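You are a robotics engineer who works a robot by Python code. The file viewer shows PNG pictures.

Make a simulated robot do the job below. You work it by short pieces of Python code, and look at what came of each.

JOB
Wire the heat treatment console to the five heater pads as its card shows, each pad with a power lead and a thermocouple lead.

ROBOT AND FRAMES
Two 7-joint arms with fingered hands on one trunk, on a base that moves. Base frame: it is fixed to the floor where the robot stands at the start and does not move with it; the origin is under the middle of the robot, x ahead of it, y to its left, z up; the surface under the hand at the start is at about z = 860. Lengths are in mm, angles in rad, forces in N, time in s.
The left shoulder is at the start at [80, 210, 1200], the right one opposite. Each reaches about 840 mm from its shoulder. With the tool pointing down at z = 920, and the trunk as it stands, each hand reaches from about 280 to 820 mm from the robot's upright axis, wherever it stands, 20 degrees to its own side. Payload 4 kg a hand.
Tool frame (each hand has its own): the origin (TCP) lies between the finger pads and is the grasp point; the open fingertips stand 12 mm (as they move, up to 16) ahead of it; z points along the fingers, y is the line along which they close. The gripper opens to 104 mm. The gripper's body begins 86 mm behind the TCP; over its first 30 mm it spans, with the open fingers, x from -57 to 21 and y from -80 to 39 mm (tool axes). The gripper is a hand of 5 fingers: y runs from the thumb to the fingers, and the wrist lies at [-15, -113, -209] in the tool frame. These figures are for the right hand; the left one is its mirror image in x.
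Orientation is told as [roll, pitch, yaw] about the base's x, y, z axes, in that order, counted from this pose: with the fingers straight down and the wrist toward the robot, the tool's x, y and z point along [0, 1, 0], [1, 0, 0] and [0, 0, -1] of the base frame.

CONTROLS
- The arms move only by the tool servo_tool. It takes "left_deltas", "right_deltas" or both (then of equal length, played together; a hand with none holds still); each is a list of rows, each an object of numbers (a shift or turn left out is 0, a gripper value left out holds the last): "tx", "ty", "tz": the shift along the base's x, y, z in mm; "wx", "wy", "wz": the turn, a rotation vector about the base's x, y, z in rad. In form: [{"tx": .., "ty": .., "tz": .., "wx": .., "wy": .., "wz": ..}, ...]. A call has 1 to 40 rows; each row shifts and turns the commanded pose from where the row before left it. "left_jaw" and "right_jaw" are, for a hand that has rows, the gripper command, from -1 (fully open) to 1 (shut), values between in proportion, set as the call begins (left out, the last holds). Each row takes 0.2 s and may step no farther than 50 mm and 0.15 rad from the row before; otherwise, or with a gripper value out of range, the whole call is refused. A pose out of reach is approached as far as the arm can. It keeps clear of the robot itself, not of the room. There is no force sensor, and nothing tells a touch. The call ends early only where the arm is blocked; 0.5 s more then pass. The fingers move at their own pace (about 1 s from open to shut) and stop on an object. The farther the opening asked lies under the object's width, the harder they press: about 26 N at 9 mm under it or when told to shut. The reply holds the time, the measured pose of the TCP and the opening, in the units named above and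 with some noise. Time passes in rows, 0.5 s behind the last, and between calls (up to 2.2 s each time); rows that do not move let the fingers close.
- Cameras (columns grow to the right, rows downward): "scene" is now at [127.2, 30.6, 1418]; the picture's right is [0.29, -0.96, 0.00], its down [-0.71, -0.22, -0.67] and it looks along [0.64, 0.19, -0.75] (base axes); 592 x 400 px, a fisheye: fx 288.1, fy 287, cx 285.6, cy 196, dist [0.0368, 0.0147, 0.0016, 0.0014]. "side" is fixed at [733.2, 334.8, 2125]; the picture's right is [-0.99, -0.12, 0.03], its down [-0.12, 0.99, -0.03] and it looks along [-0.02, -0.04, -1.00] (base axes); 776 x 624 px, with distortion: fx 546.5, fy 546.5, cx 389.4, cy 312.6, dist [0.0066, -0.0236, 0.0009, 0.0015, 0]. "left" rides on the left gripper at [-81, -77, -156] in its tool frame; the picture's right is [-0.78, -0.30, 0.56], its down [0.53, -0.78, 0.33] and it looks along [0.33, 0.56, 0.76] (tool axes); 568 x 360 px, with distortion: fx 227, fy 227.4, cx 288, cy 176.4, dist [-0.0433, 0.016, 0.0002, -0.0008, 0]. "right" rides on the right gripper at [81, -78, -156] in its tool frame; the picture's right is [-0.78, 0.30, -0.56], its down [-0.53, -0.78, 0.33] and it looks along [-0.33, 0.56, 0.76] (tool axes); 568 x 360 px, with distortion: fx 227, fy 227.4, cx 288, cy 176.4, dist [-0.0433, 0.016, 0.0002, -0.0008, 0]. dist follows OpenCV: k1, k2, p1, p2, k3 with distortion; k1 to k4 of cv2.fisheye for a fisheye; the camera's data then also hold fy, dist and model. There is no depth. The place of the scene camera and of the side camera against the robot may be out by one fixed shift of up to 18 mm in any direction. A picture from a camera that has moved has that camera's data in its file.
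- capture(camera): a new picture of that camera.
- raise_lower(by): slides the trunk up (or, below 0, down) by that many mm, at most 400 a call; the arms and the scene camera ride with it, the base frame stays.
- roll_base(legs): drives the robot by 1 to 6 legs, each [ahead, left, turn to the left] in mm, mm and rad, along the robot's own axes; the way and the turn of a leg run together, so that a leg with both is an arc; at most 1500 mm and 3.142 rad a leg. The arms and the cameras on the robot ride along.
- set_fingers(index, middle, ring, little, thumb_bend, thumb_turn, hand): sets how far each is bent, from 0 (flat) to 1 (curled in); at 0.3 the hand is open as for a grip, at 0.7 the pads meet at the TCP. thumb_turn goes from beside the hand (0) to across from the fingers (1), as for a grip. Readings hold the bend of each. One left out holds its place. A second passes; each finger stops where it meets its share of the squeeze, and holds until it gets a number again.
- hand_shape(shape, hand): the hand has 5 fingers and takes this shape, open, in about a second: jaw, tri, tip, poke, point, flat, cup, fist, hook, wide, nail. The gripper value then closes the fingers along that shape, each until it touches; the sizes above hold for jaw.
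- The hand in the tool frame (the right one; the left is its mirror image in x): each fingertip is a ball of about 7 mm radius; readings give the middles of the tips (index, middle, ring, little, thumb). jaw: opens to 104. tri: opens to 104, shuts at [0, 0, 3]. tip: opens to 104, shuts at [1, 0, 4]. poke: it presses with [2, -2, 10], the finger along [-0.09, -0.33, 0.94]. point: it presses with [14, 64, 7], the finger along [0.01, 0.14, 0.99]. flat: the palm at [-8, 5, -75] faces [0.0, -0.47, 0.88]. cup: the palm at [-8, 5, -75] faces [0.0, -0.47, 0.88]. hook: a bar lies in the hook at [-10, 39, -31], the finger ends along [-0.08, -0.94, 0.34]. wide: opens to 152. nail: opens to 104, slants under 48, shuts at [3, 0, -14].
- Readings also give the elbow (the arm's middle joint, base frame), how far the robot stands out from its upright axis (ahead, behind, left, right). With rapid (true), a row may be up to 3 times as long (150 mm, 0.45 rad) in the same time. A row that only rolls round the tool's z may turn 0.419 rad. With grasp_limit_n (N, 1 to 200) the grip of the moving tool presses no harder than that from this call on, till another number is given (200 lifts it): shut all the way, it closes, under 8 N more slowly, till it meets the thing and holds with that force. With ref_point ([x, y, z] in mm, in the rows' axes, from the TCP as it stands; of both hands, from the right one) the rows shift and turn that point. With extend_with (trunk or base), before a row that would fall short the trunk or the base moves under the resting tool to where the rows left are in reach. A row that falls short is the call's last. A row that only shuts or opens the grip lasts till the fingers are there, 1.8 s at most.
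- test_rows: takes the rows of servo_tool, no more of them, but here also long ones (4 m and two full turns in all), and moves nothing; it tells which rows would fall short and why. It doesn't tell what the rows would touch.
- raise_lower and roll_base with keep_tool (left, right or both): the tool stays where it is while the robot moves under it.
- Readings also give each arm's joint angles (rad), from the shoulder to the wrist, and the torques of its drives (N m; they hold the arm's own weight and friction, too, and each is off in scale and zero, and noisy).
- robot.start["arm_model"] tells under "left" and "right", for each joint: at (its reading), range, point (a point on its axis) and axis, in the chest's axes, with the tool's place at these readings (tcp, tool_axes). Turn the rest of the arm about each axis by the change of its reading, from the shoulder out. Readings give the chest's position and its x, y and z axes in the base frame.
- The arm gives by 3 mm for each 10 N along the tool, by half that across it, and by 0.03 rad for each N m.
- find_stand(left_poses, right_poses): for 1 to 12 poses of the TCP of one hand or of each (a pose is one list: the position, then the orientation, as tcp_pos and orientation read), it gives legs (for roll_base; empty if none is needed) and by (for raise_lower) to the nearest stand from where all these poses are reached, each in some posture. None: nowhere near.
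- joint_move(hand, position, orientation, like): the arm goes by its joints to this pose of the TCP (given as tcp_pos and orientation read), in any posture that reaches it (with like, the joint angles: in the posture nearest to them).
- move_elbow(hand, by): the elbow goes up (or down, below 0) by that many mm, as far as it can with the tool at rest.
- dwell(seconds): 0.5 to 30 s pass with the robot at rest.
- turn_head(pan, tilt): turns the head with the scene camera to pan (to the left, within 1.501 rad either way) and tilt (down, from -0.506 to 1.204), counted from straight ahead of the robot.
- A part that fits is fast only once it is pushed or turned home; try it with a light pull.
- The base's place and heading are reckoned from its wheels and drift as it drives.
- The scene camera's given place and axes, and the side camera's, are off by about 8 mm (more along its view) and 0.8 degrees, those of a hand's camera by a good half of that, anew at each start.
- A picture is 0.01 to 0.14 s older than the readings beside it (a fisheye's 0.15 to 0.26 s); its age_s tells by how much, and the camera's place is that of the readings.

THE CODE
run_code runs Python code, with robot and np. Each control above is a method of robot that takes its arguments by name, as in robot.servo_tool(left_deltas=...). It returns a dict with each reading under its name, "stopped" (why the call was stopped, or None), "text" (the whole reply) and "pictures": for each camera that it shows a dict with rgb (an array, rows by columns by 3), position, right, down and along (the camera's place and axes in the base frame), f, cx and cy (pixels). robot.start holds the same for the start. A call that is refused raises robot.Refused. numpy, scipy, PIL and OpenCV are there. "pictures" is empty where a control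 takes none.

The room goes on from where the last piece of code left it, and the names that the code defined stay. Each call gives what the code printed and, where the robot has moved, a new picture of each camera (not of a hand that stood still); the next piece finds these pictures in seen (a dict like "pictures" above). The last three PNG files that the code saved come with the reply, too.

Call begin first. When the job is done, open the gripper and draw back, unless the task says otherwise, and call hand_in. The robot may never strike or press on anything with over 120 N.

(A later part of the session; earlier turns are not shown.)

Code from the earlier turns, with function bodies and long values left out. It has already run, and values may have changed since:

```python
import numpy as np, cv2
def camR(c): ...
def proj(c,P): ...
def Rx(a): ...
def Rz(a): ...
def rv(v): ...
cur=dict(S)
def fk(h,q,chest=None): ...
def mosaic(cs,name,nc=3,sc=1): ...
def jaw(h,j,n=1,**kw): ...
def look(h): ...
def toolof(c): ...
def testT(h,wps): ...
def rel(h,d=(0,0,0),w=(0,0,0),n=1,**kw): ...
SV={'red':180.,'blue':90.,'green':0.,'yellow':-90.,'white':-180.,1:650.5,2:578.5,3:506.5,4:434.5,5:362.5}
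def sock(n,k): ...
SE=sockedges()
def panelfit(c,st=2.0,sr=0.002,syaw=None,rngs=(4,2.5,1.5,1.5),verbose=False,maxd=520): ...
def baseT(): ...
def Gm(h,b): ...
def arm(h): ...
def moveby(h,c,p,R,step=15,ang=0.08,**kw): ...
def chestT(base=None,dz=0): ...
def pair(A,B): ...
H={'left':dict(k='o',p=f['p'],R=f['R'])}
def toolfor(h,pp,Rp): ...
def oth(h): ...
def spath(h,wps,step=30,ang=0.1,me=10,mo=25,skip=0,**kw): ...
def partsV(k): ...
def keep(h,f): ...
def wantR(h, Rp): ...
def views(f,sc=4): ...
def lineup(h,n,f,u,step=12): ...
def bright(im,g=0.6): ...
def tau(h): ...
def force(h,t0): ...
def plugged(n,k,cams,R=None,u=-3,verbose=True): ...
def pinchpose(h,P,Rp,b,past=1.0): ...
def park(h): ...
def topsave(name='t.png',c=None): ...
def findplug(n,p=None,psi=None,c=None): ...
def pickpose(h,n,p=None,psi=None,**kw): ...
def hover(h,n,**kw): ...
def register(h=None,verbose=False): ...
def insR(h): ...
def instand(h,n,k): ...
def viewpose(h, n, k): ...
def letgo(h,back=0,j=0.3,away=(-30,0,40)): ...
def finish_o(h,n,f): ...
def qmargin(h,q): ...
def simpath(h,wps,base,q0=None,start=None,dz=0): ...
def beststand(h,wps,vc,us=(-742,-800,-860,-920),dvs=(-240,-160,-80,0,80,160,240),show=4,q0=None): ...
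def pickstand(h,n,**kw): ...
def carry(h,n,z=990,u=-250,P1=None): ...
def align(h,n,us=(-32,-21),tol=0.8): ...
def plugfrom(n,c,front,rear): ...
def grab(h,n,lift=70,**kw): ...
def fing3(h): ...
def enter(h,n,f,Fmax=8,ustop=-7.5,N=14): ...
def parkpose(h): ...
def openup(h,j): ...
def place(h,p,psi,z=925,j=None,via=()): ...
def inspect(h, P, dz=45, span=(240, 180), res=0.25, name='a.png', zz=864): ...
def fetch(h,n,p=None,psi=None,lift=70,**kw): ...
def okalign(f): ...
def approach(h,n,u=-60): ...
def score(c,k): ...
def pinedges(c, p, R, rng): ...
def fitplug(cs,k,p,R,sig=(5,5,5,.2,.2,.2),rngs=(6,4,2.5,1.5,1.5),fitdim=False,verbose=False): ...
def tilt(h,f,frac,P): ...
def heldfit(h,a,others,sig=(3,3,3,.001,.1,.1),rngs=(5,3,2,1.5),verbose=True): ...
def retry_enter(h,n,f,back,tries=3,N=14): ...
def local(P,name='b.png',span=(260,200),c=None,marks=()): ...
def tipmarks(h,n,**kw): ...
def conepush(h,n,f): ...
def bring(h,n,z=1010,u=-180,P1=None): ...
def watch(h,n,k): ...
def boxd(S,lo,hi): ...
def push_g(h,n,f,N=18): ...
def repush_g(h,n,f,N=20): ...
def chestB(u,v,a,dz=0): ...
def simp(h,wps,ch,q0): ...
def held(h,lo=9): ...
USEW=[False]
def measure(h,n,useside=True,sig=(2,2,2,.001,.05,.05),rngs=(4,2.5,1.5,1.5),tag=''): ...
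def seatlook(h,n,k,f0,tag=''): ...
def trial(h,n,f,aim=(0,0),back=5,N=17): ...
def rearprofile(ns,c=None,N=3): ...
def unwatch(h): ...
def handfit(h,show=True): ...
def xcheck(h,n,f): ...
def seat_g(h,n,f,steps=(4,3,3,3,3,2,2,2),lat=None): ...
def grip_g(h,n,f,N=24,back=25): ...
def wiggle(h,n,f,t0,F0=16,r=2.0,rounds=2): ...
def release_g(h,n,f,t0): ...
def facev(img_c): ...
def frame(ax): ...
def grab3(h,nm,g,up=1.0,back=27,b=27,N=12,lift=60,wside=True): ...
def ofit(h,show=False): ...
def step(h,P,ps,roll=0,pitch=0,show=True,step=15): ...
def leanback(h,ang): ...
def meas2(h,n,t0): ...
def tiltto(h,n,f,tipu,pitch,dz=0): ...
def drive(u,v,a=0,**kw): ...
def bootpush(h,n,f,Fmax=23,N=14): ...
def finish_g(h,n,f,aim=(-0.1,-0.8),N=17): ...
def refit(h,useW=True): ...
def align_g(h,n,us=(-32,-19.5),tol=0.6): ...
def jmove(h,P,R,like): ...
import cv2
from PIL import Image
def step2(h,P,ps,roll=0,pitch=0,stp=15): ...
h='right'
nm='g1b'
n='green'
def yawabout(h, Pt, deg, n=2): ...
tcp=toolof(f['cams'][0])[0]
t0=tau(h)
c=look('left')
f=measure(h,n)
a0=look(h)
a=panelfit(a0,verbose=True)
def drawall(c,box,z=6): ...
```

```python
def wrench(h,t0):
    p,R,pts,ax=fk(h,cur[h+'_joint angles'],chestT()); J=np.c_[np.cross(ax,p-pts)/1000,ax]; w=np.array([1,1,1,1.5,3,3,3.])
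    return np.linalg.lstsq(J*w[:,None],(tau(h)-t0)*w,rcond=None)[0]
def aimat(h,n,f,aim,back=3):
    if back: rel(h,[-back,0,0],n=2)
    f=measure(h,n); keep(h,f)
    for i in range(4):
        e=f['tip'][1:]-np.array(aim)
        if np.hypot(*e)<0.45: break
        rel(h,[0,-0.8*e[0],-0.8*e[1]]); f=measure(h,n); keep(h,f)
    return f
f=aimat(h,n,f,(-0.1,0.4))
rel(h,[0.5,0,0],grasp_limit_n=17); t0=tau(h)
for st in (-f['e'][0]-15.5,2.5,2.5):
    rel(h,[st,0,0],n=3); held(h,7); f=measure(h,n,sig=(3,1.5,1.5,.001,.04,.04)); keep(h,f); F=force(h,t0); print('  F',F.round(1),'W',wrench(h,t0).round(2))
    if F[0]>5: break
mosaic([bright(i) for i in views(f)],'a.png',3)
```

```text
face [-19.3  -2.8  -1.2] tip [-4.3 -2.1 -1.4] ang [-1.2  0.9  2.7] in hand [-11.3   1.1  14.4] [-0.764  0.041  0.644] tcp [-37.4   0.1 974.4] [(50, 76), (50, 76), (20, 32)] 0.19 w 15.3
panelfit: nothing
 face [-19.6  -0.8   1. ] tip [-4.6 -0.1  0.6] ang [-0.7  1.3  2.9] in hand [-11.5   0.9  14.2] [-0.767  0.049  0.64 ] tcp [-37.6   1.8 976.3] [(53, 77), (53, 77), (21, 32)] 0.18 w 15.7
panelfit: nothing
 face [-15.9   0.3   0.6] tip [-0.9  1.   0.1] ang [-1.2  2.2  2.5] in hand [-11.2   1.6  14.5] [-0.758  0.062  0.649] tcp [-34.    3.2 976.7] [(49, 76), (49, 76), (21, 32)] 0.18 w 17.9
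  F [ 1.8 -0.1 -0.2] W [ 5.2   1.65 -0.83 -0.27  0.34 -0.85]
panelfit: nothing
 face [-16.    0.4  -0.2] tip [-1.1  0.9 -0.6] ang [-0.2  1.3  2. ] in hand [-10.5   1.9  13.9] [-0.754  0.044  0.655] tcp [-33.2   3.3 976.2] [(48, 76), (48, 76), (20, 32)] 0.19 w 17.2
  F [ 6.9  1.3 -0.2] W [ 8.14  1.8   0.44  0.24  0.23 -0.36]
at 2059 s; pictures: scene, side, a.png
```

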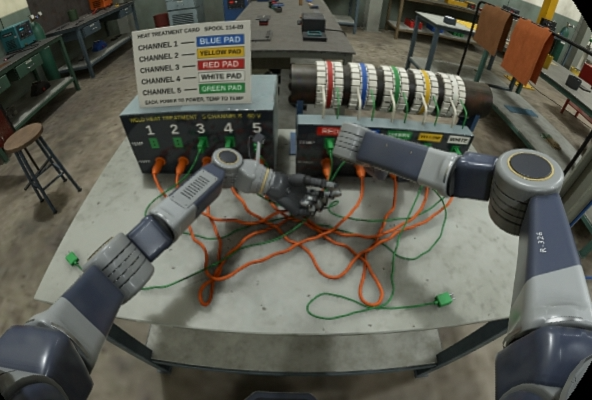

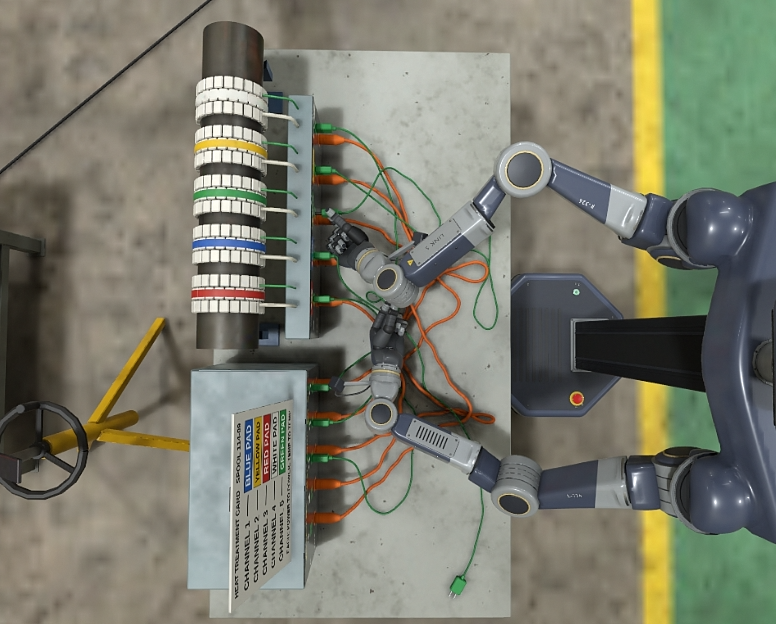

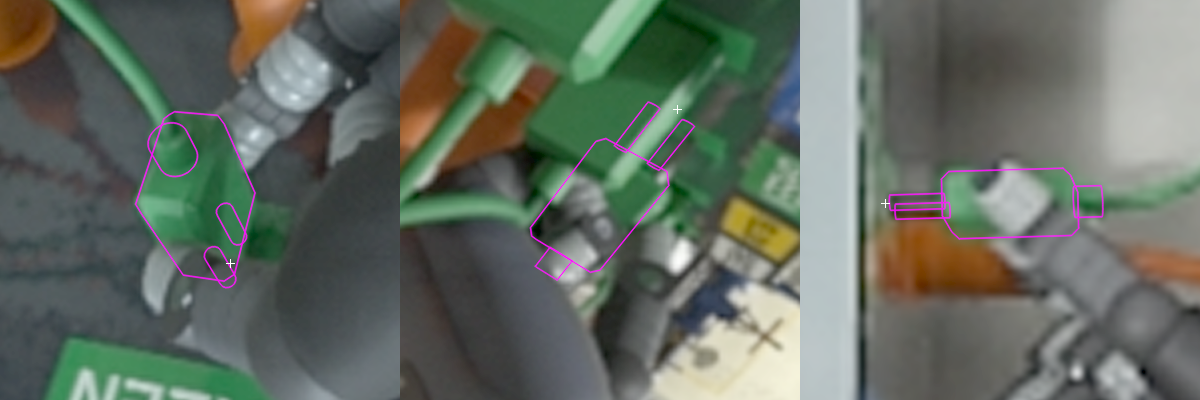

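```python
f=aimat(h,n,f,(-0.4,-1.2),back=7)
rel(h,[0.5,0,0],grasp_limit_n=17); t0=tau(h)
for st in (-f['e'][0]-15.5,2.5,2.5):
    rel(h,[st,0,0],n=3); held(h,7); f=measure(h,n,sig=(3,1.5,1.5,.001,.04,.04)); keep(h,f); F=force(h,t0); print('  F',F.round(1),'W',wrench(h,t0).round(2))
    if F[0]>6: break
mosaic([bright(i) for i in views(f)],'a.png',3)
```

```text
panelfit: nothing
 face [-18.8  -0.5  -1.1] tip [-3.8 -0.  -2.4] ang [-2.3  5.   2. ] in hand [-11.1   3.6  15. ] [-0.749  0.111  0.653] tcp [-37.2   2.8 976.9] [(53, 74), (53, 74), (21, 32)] 0.22 w 15.7
panelfit: nothing
 face [-18.8  -0.8  -3.3] tip [-4.2 -0.1 -6.4] ang [-4.7 11.9  2.9] in hand [-10.7   6.4  14.9] [-0.736  0.231  0.636] tcp [-37.    2.6 977.6] [(61, 73), (61, 73), (22, 32)] 0.37 w 16.9
 face [-19.7  -1.5  -2.4] tip [-5.3 -1.3 -6.5] ang [-5.4 16.   1.8] in hand [-9.6  8.3 14.5] [-0.705  0.298  0.644] tcp [-36.8   2.2 980.4] [(59, 71), (59, 71), (23, 33)] 0.40 w 17.2
panelfit: nothing
 face [-20.   -2.7   1.8] tip [-5.6 -3.1 -2.4] ang [-6.2 16.6 -0.5] in hand [-8.7  8.1 15.6] [-0.674  0.306  0.673] tcp [-37.1   2.5 984.4] [(56, 70), (56, 70), (22, 33)] 0.40 w 15.4
 face [-20.7  -1.4   1.9] tip [-6.4 -1.6 -2.7] ang [-5.6 17.8  0.1] in hand [-8.9  8.8 15.3] [-0.677  0.327  0.66 ] tcp [-37.8   3.4 985.2] [(55, 70), (55, 70), (22, 33)] 0.43 w 15.5
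panelfit: nothing
 face [-17.8  -0.7   1.2] tip [-3.6 -1.  -3.8] ang [-6.1 19.5  0.1] in hand [-8.3  9.4 15.7] [-0.658  0.349  0.667] tcp [-34.8   4.5 985.3] [(53, 69), (53, 69), (23, 33)] 0.40 w 15.5
  F [5.8 0.4 0.3] W [ 4.4  -0.32  1.46  0.51 -0.14  0.22]
panelfit: nothing
 face [-17.   -1.1   0.7] tip [-3.  -1.6 -4.4] ang [-6.5 20.  -1. ] in hand [-7.4  9.3 16. ] [-0.638  0.353  0.684] tcp [-33.6   4.9 984.8] [(52, 68), (52, 68), (23, 33)] 0.37 w 15.5
  F [11.6  0.4  0.2] W [12.49  0.75  1.67  0.61  0.15 -0.4 ]
at 2064 s; pictures: scene, right, side, a.png
```

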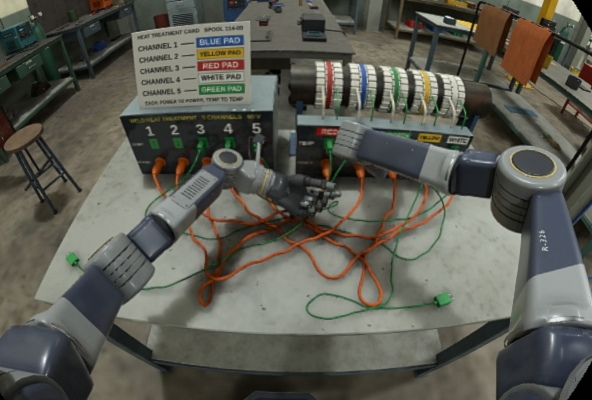

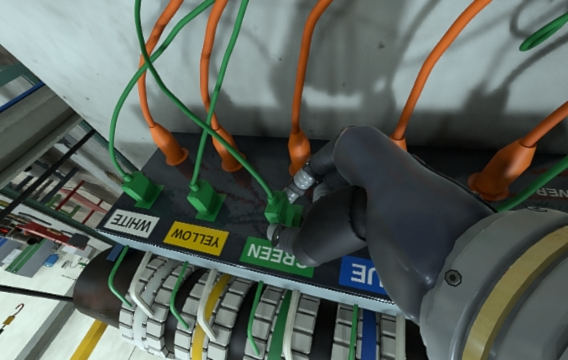

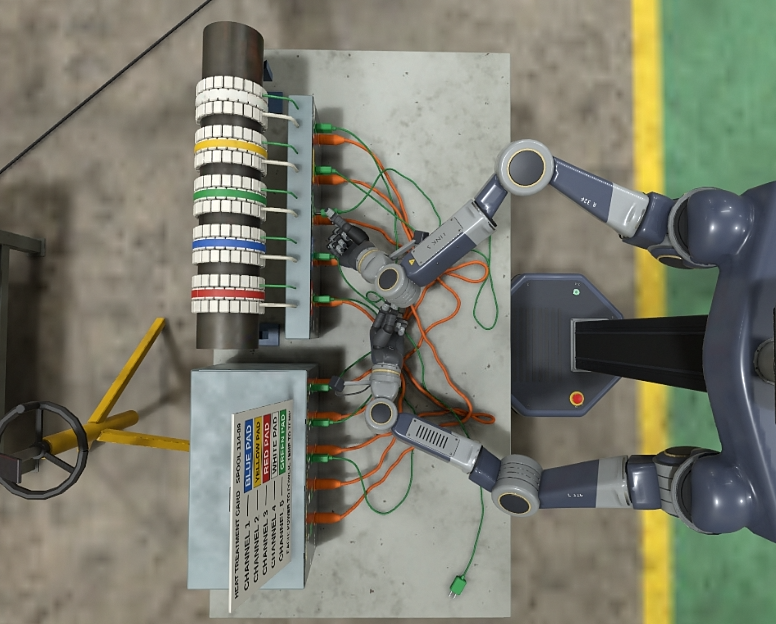

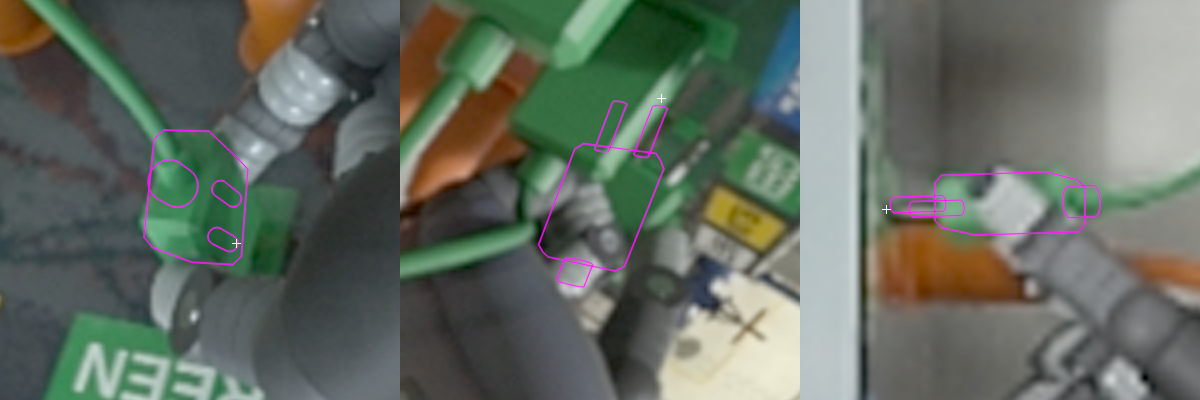

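```python
rel(h,[-15,0,0],n=3); rel(h,[-30,0,-6],n=3)
H[h]['p']=np.array([-11.5,0.0,15.0]); H[h]['R']=Gm(h,np.radians(42))
print(H[h]['R'].round(2))
g=refit(h); fing3(h)
```

```text
[[-0.74  0.   -0.67]
 [ 0.    1.    0.  ]
 [ 0.67  0.   -0.74]]
259 25 12 [-12.9  -2.6  13.3] [-0.82 -0.08  0.56] [0.98 0.14 0.11] [(52, 80), (19, 32), (35, 62)] 0.26
255 25 19 [-13.   -2.7  13.4] [-0.82 -0.08  0.56] [0.98 0.14 0.11] [(51, 80), (20, 33), (35, 62)] 0.27
244 35 12 [-12.3  -2.2  14.1] [-0.79 -0.05  0.61] [0.99 0.09 0.08] [(52, 79), (19, 32), (35, 62)] 0.29
239 35 19 [-12.3  -2.2  14.2] [-0.79 -0.05  0.61] [0.99 0.08 0.08] [(51, 79), (19, 32), (34, 62)] 0.29
tips in plug [array([-17.7,  17.3,  -0.3]), array([-14.3, -17.9,   0.8])]
   tip 16.8 [0.8, 16.0, 4.4]  [-0.4, -19.3, 3.7]
at 2067 s; pictures: scene, right, side, a.png
```

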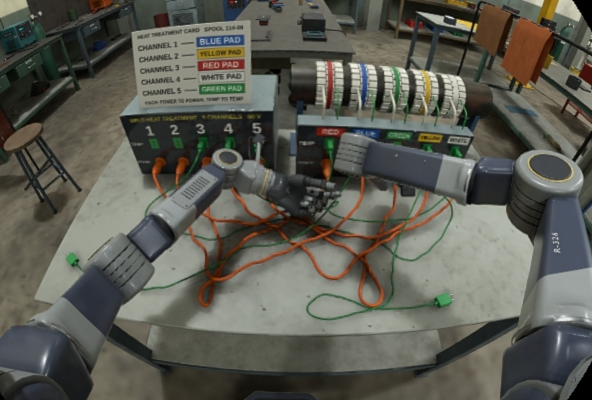

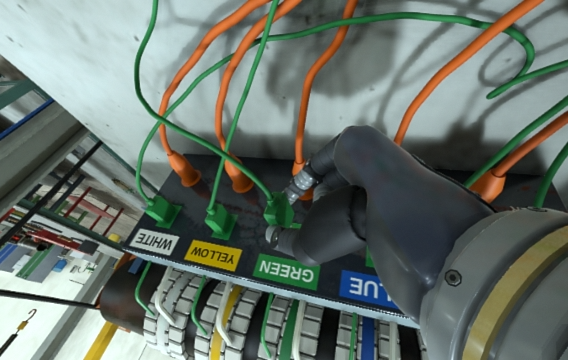

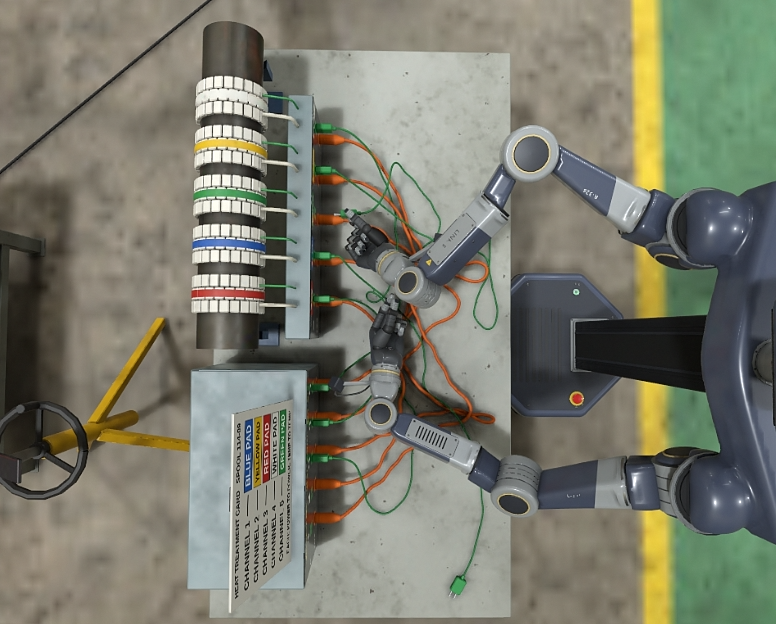

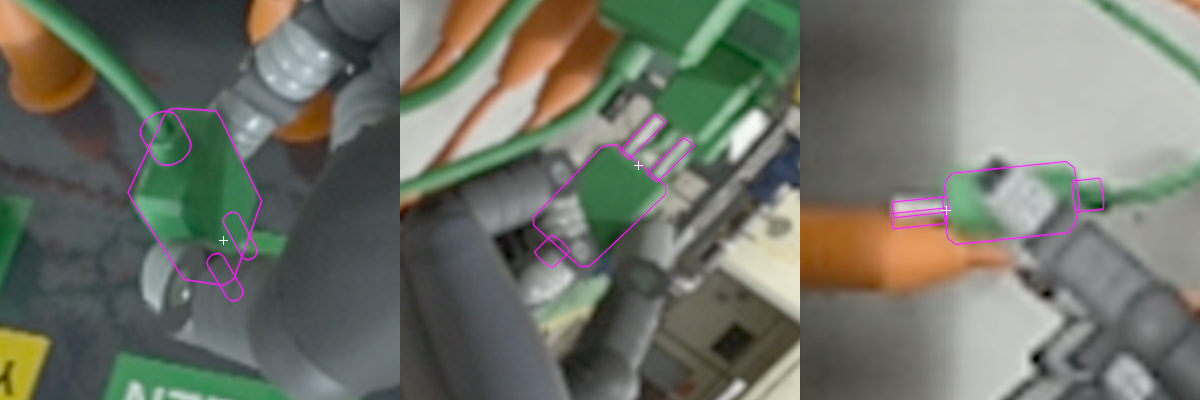

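```python
a=panelfit(look(h)); tp,tR=toolof(a); print(tp.round(1))
rel(h,np.array([-80,1,971.5])-tp,n=3)
H[h]['p']=np.array([-11.5,0.0,15.0]); H[h]['R']=Gm(h,np.radians(42))
g=refit(h)
for i in range(2): f=measure(h,n)
mosaic([bright(i) for i in views(f)],'b.png',3)
```

```text
[-73.7   6.2 981.7]
318 45 19 [-12.7  -0.5  14.3] [-0.78  0.04  0.63] [ 1.    0.06 -0.02] [(56, 77), (20, 32), (33, 59)] 0.19
304 35 19 [-12.8  -0.7  14. ] [-0.79  0.03  0.61] [ 1.    0.08 -0.  ] [(57, 78), (19, 32), (32, 60)] 0.21
301 45 12 [-12.7  -0.6  14.2] [-0.78  0.04  0.63] [ 1.    0.06 -0.01] [(56, 77), (19, 32), (32, 59)] 0.21
296 55 12 [-12.5  -0.5  14.5] [-0.76  0.05  0.64] [ 1.    0.04 -0.02] [(56, 77), (20, 32), (32, 59)] 0.21
tips in plug [array([-15.6,  16.8,  -0. ]), array([-15.9, -17.8,   1.8])]
 face [-61.   -1.3  -3.7] tip [-46.1  -0.1  -4.1] ang [0.2 1.7 4.6] in hand [-12.5  -0.1  13.7] [-0.786  0.056  0.616] tcp [-79.4   0.4 970.6] [(58, 77), (58, 77), (19, 32)] 0.17 w 16.8
 face [-61.   -1.3  -3.5] tip [-46.1  -0.2  -3.9] ang [0.5 1.5 4.4] in hand [-12.4  -0.2  13.6] [-0.785  0.053  0.618] tcp [-79.4   0.3 970.7] [(56, 77), (56, 77), (19, 32)] 0.16 w 16.8
at 2068 s; pictures: scene, right, side, a.png, b.png
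```

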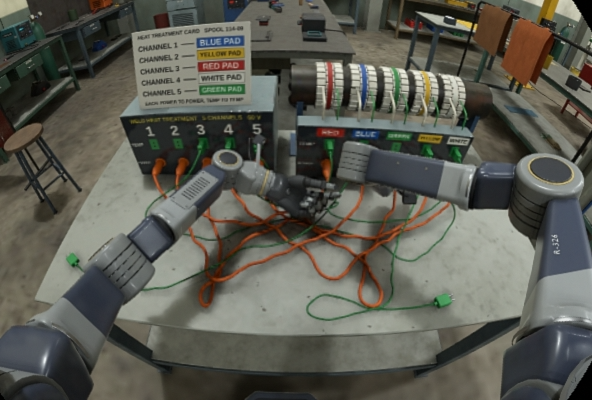

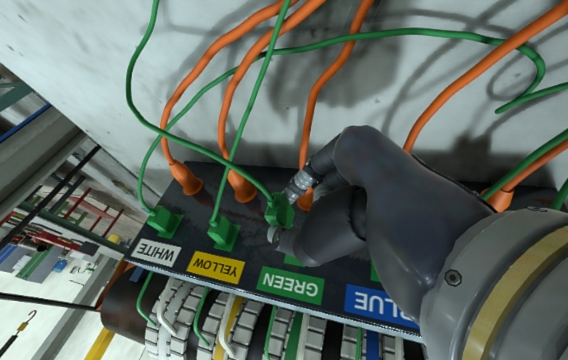

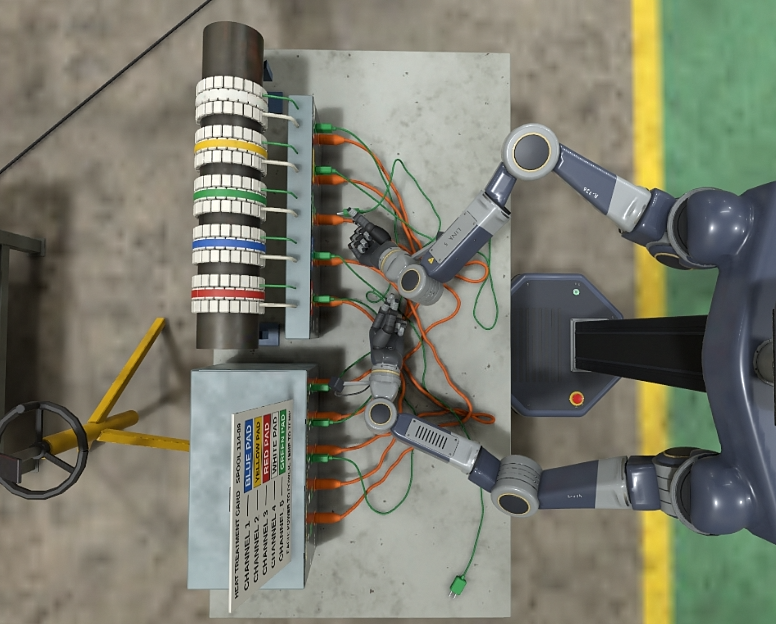

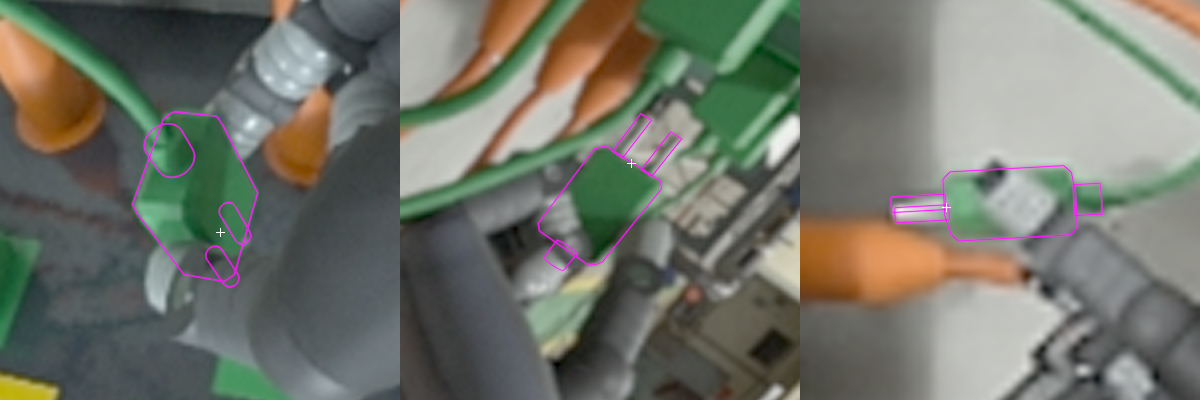

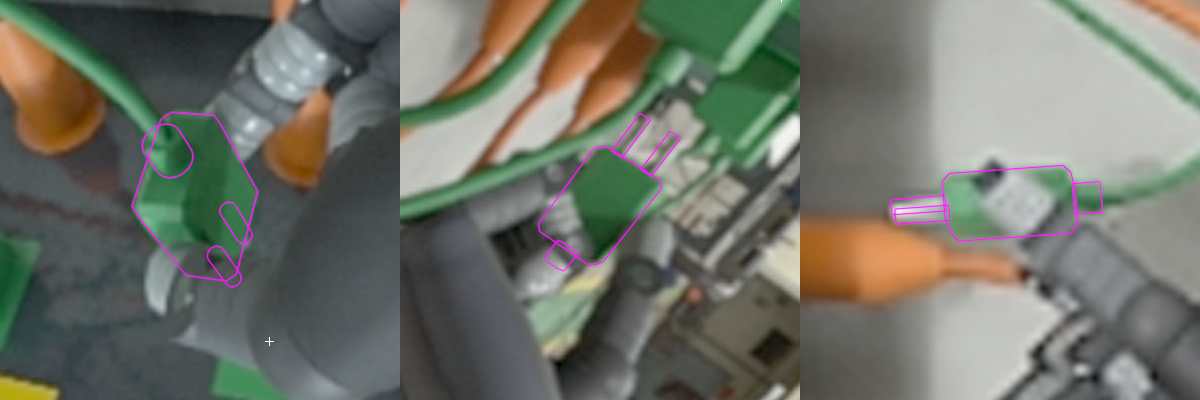

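```python
keep(h,f)
unwatch('left')
step2(h,(-140,SV[n],1020),0,roll=-90)
step2(h,(-140,SV[n],1050),0,roll=-70)
step2(h,(-150,-70,1110),-10,roll=-30,pitch=8)
step2(h,(-170,-190,1120),-45,pitch=15)
step2(h,(-270,-290,1060),-90,pitch=10)
step2(h,(-305,-340,940),-112)
handfit(h); arm(h); topsave()
```

```text
unwatch (np.float64(35.805620980150394), np.float64(57.484964572927))
fit [(69, 73)] med 0.40 sd [1.622 0.765 0.756 0.024 0.017 0.016] shift [ 3.281  4.197 -2.146 -0.083 -0.034  0.215]
[-13.1   7.9  16.8] [-0.77  0.27  0.58] tips in plug [array([-15.5,  12. ,   3.3]), array([-22.5, -20.1,   1.2])]
right q [1.421, 0.963, -1.244, 1.55, 0.141, -1.332, 0.15] elbow [-646. -162. 1025.] wrist [-359. -167. 1111.] tcp [-298.8 -324.8  942.1]
at 2092 s; pictures: scene, right, left, side, b.png, t.png
```

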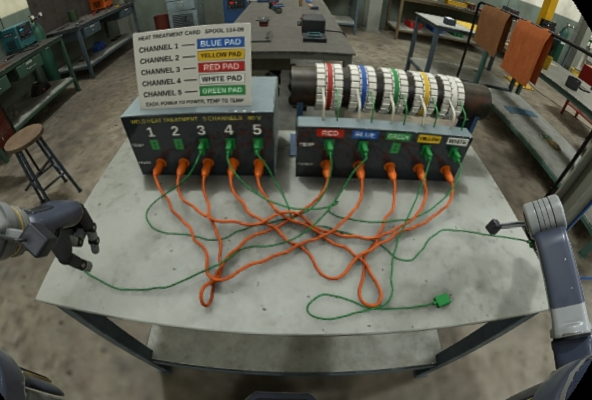

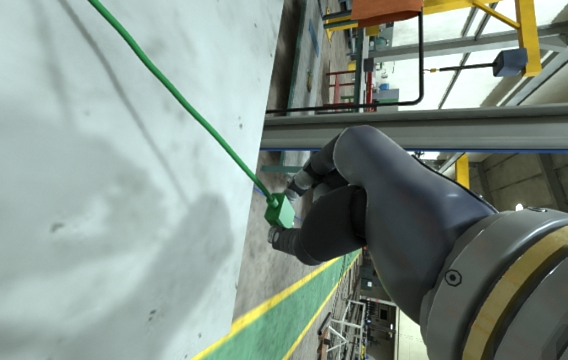

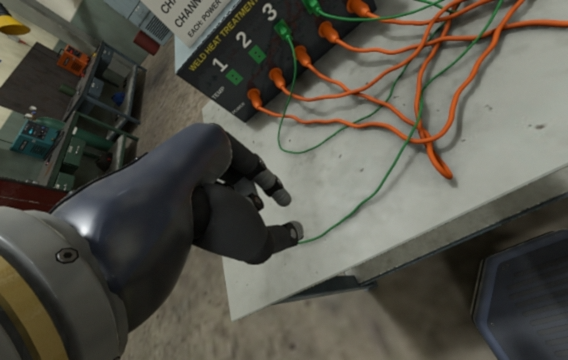

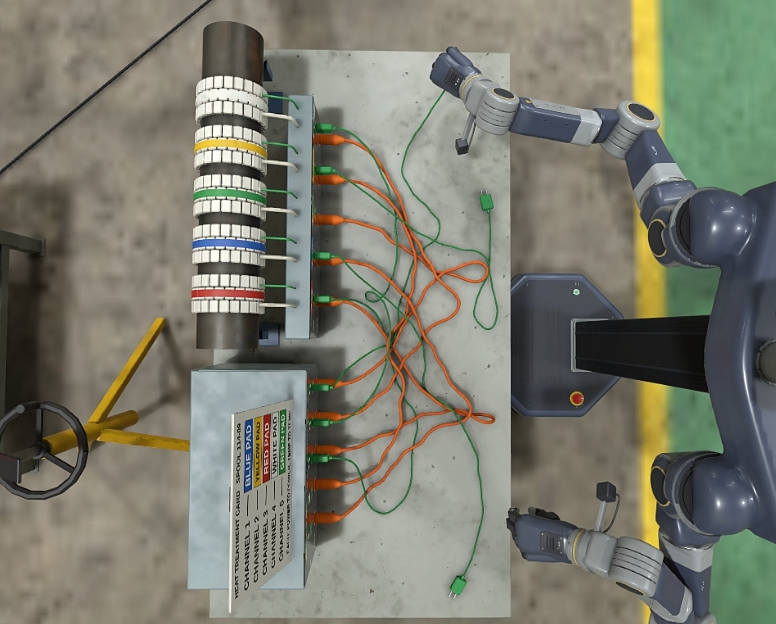

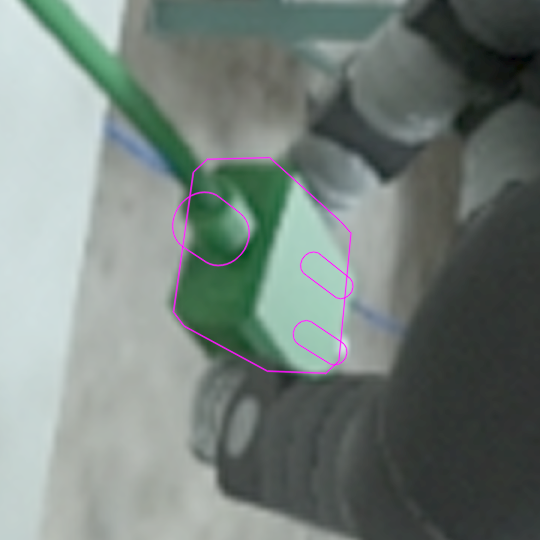

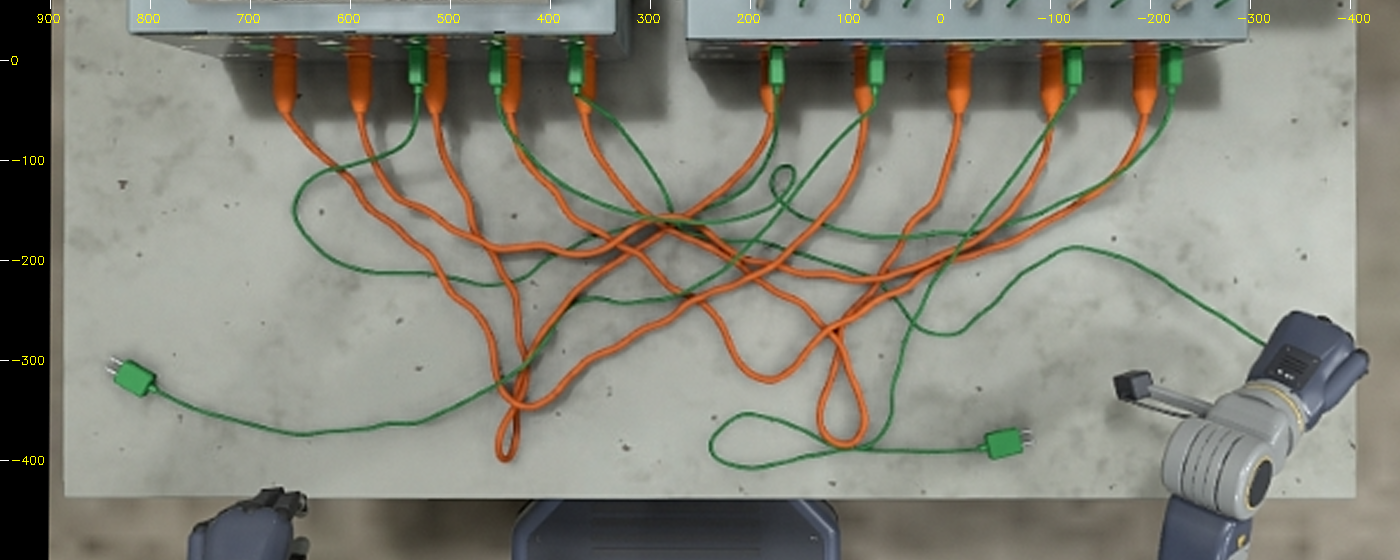

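```python
print(H[h]['p'].round(1),H[h]['R'][:,0].round(2))
c=place(h,(-315,-350),-118,z=915)
for b in (50,53,55):
    gp,gR=pickpose(h,nm,b=np.radians(b)); m,q,me=simpath(h,[(gp+[0,0,45],gR),(gp,gR)],tuple(baseT()[0]),np.array(cur[h+'_joint angles']))
    print(b,(gp+gR@[81,-78,-156]).round(),(gp+gR@[-15,-113,-209]).round(), testT(h,[(gp+[0,0,45],gR),(gp,gR)])[:60], '%.2f'%m, None if q is None else q.round(2))
topsave()
```

```text
[-12.4  -0.2  13.6] [-0.78  0.05  0.62]
g1b placed [-316.1 -352.2  866.7] -120 [(67, 74)] 0.16
50 [-287. -146.  908.] [-328. -147. 1015.] every row is in reach 0.54 [ 1.33  0.89 -1.4   1.35 -0.15 -1.32  0.33]
53 [-286. -144.  899.] [-324. -140. 1007.] every row is in reach 0.55 [ 1.31  0.89 -1.43  1.33 -0.19 -1.33  0.34]
55 [-285. -144.  893.] [-322. -136. 1002.] every row is in reach 0.56 [ 1.3   0.89 -1.45  1.32 -0.22 -1.34  0.35]
at 2098 s; pictures: scene, right, side, t.png
```

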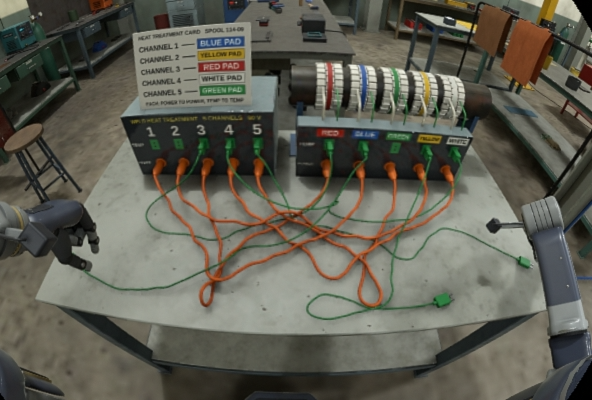

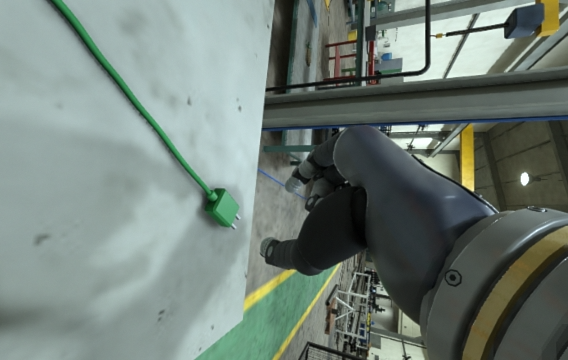

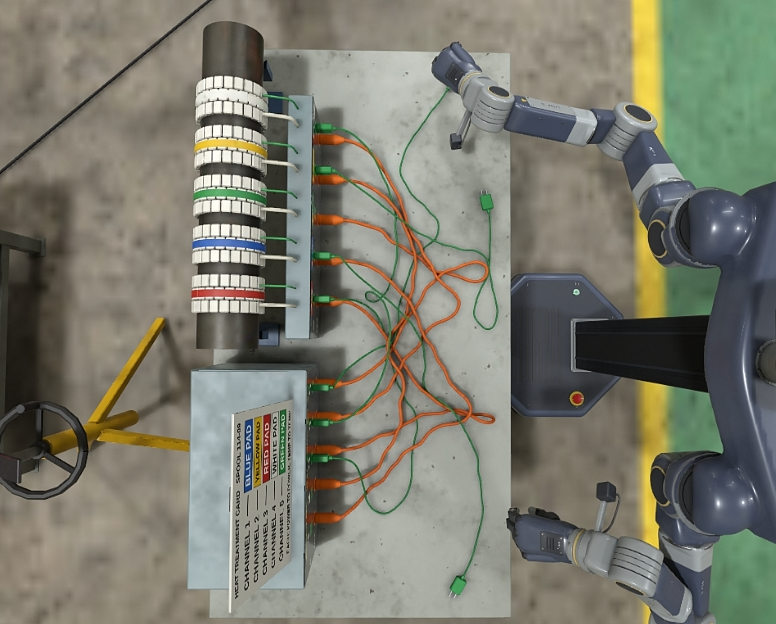

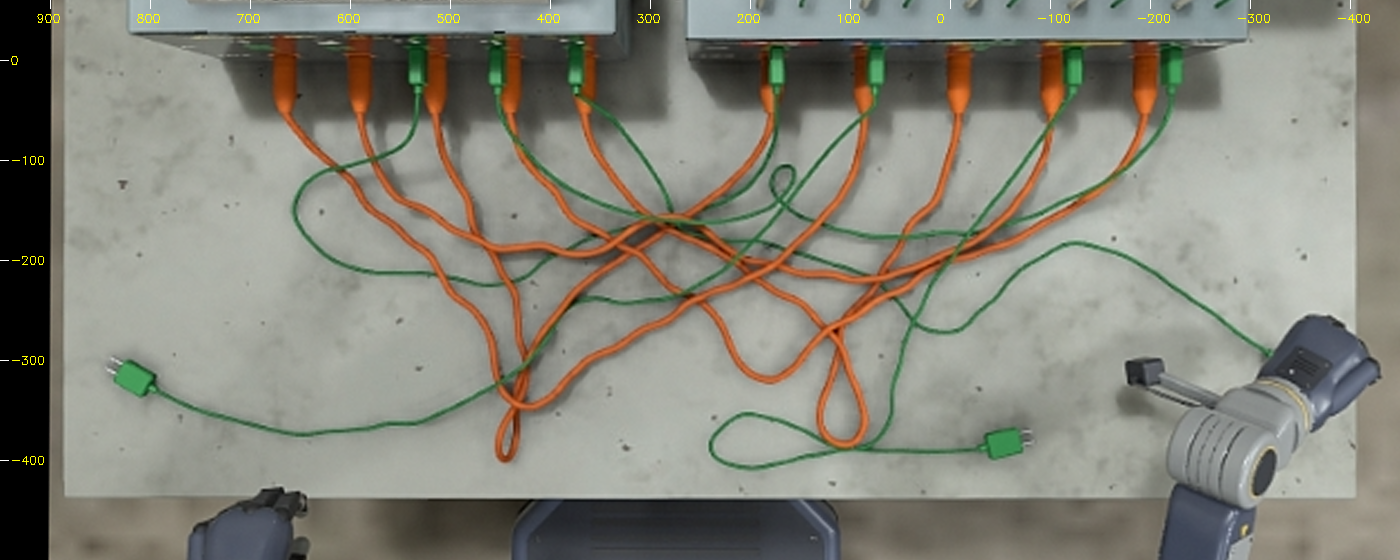

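```python
b54=np.radians(54)
jaw(h,0.22)
gp,gR=pickpose(h,nm,b=b54); spath(h,[(gp+[0,0,45],gR)],20,0.08)
grab(h,nm,60,N=17,b=b54,back=23.5)
print(H[h]['R'][:,0].round(2))
```

```text
own view [-315.1 -352.1  866.7] -120.8 [(70, 74)] 0.15
  own view [-317.  -351.5  866.7] -120.2 [(58, 72)] 0.18
  tcp off [ 0.1  0.  -0. ] in hand [-11.6  -1.9  20.7]
   tip 23.0 [-0.1, 17.8, 4.3]  [-1.6, -20.7, 3.8]
   tip 21.2 [1.0, 15.5, 3.1]  [-0.3, -19.6, 3.4]
[-0.59 -0.07  0.81]
at 2106 s; pictures: scene, right, side, a.png
```

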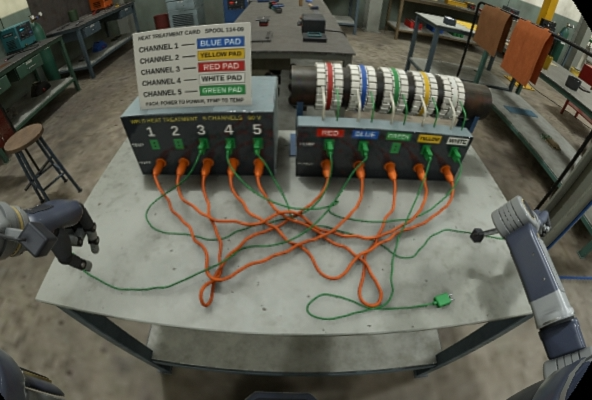

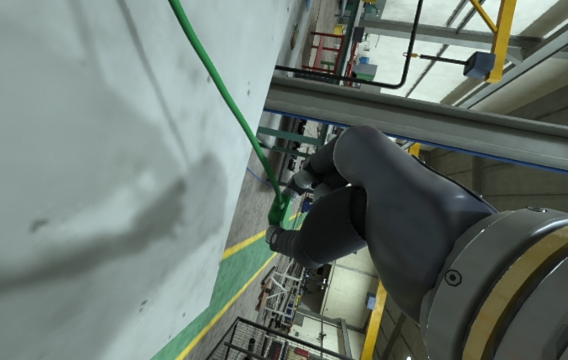

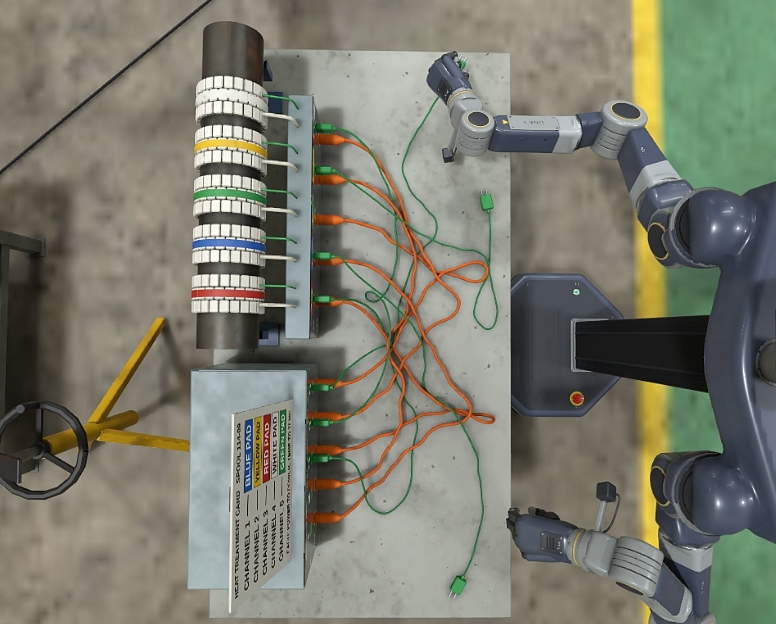

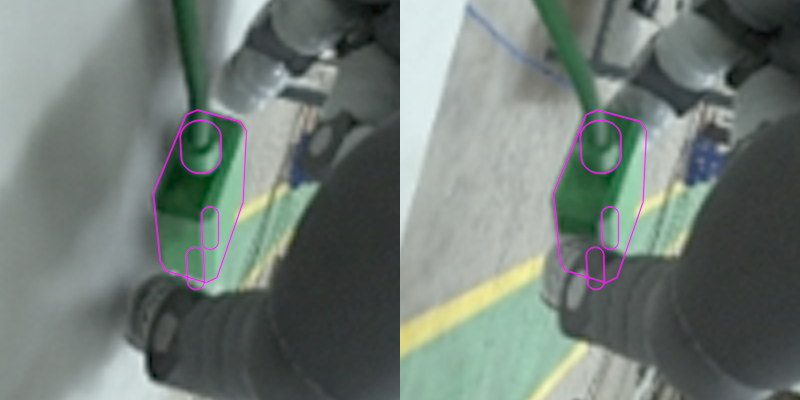

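```python
H[h]['R']=Gm(h,b54); H[h]['p']=np.array([-11.3,-1.5,20.3])
step2(h,(-270,-290,1080),-90,pitch=10)
step2(h,(-170,-190,1120),-45,pitch=10)
step2(h,(-150,-70,1110),-10,roll=-30,pitch=5)
step2(h,(-140,SV[n],1050),0,roll=-70)
step2(h,(-140,SV[n],1020),0,roll=-90)
arm(h); fing3(h)
approach(h,n); watch(oth(h),n,'g'); g=refit(h)
```

```text
right q [0.646, 1.7, -1.969, 1.766, 0.703, -1.429, -1.168] elbow [-437. -115. 1255.] wrist [-326.  135. 1131.] tcp [-162.8    1.6 1016.1]
   tip 21.5 [-0.3, 15.8, 4.3]  [-1.1, -19.2, 3.6]
registered left [0.5 1.2] -0.5 205
right q [0.499, 1.555, -2.004, 1.37, 0.653, -1.257, -1.264] elbow [-408.  -81. 1208.] wrist [-245.  137. 1084.] tcp [-82.8   3.2 969.4]
335 45 19 [-11.1  -2.7  17.1] [-0.64 -0.07  0.76] [0.99 0.07 0.07] [(54, 75), (17, 31), (47, 60)] 0.20
334 45 12 [-11.1  -2.7  17. ] [-0.64 -0.07  0.76] [0.99 0.07 0.07] [(54, 75), (17, 31), (47, 60)] 0.20
329 55 19 [-11.   -2.6  17.2] [-0.63 -0.06  0.77] [1.   0.06 0.07] [(54, 75), (16, 31), (47, 60)] 0.21
326 55 12 [-11.   -2.6  17.2] [-0.63 -0.06  0.77] [1.   0.06 0.07] [(54, 75), (17, 31), (47, 60)] 0.21
tips in plug [array([-18. ,  17.3,   0.3]), array([-17. , -18. ,   2.1])]
at 2130 s; pictures: scene, right, left, side, a.png
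```

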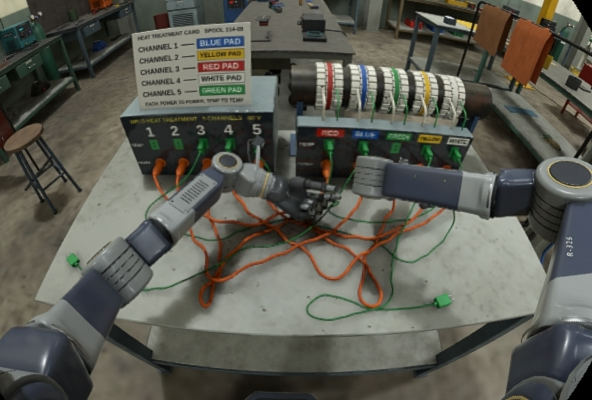

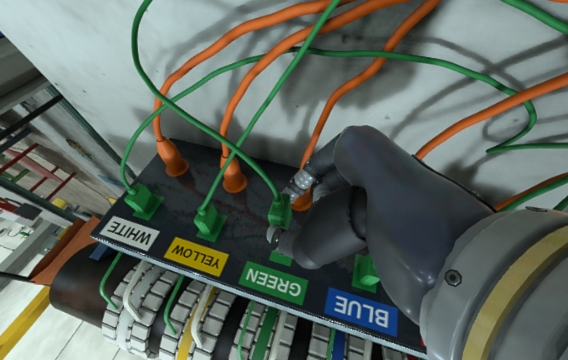

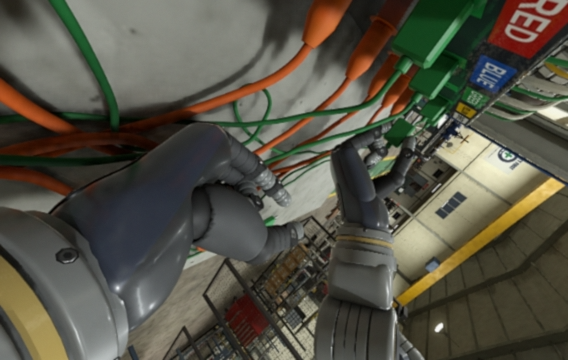

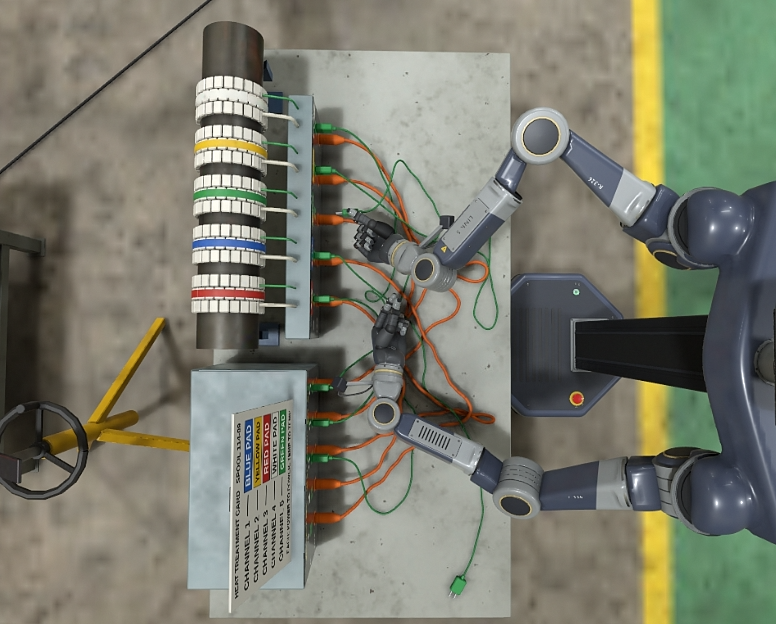

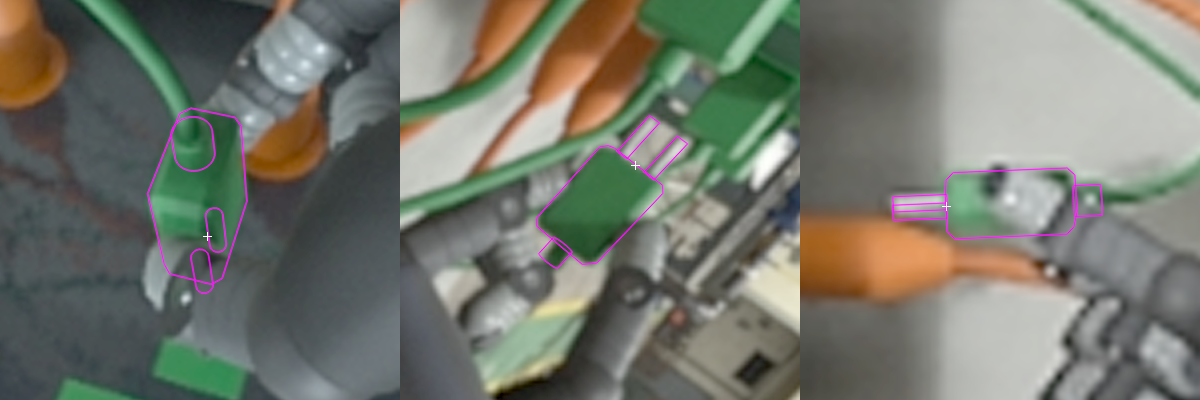

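```python
USEW[0]=True
f=measure(h,n); lineup(h,n,f,-62)
fs=[measure(h,n) for i in range(2)]
f=fs[-1]; keep(h,f); USEW[0]=False
def mfix(h,n,tag=''):
    f=measure(h,n,sig=(0.7,0.7,0.7,.012,.012,.012),rngs=(2,1.5,1.5),tag=tag)
    tp,tR=toolof(f['cams'][0]); f['tip0']=tp+tR@(H[h]['p']+15*H[h]['R'][:,0])-sock(n,'g'); print('      rigid tip',f['tip0'].round(1)); return f
def gotip(h,n,f,u,aim,yaw=0):
    R=Rz(np.radians(yaw))@wantR(h,f['R']); p,Rt=toolfor(h,sock(n,'g')+[u+15,aim[0],aim[1]]-15*R[:,0],R)
    return moveby(h,f['cams'][0],p,Rt,12,0.05)
gotip(h,n,f,-32,(-0.3,-1.2),1.0); f=mfix(h,n)
gotip(h,n,f,-20,(-0.3,-1.2),1.0); f=mfix(h,n)
mosaic([bright(i) for i in views(f)],'a.png',3)
c=look('left'); Image.fromarray(bright(cv2.resize(c['rgb'][30:180,340:490],None,fx=5,fy=5,interpolation=cv2.INTER_CUBIC))).save('c.png')
local((-70,50),name='b.png',span=(300,200))
```

```text
face [-57.7  -1.4  -3.8] tip [-42.7  -0.5  -3.3] ang [-1.2 -1.8  3.6] in hand [-11.2  -1.4  17.6] [-0.641 -0.029  0.767] tcp [-78.5  -0.1 969.5] [(55, 74), (49, 61), (16, 31)] 0.18 w 20.5
 face [-62.1   0.4   0.9] tip [-47.1   0.4   0.9] ang [ 0.1  0.2 -0.1] in hand [-11.3  -1.5  17.7] [-0.64  -0.028  0.768] tcp [-83.    3.1 974.8] [(55, 74), (57, 61), (19, 32)] 0.17 w 20.5
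 face [-62.9   1.    2.2] tip [-47.9   0.9   2.3] ang [-0.2 -0.4 -0.2] in hand [-10.9  -2.9  16.7] [-0.639 -0.037  0.768] tcp [-82.7   3.4 974.7] [(54, 75), (57, 60), (18, 32)] 0.28 w 20.5
 face [-32.9  -1.   -2.4] tip [-17.9  -0.7  -2.3] ang [ 0.  -0.2  0.9] in hand [-10.2  -2.   16.5] [-0.637 -0.037  0.77 ] tcp [-52.2   1.4 971. ] [(51, 75), (51, 75), (18, 32)] 0.11 w 19.7
      rigid tip [-17.2  -0.3  -1.4]
 face [-19.9  -0.8  -1.8] tip [-4.9 -0.5 -1.9] ang [0.5 0.4 1.1] in hand [-10.2  -2.   16.5] [-0.64  -0.036  0.768] tcp [-39.2   1.6 971.8] [(49, 75), (49, 75), (19, 32)] 0.13 w 19.7
      rigid tip [-4.2 -0.2 -1. ]
at 2133 s; pictures: scene, right, side, a.png, c.png, b.png
```

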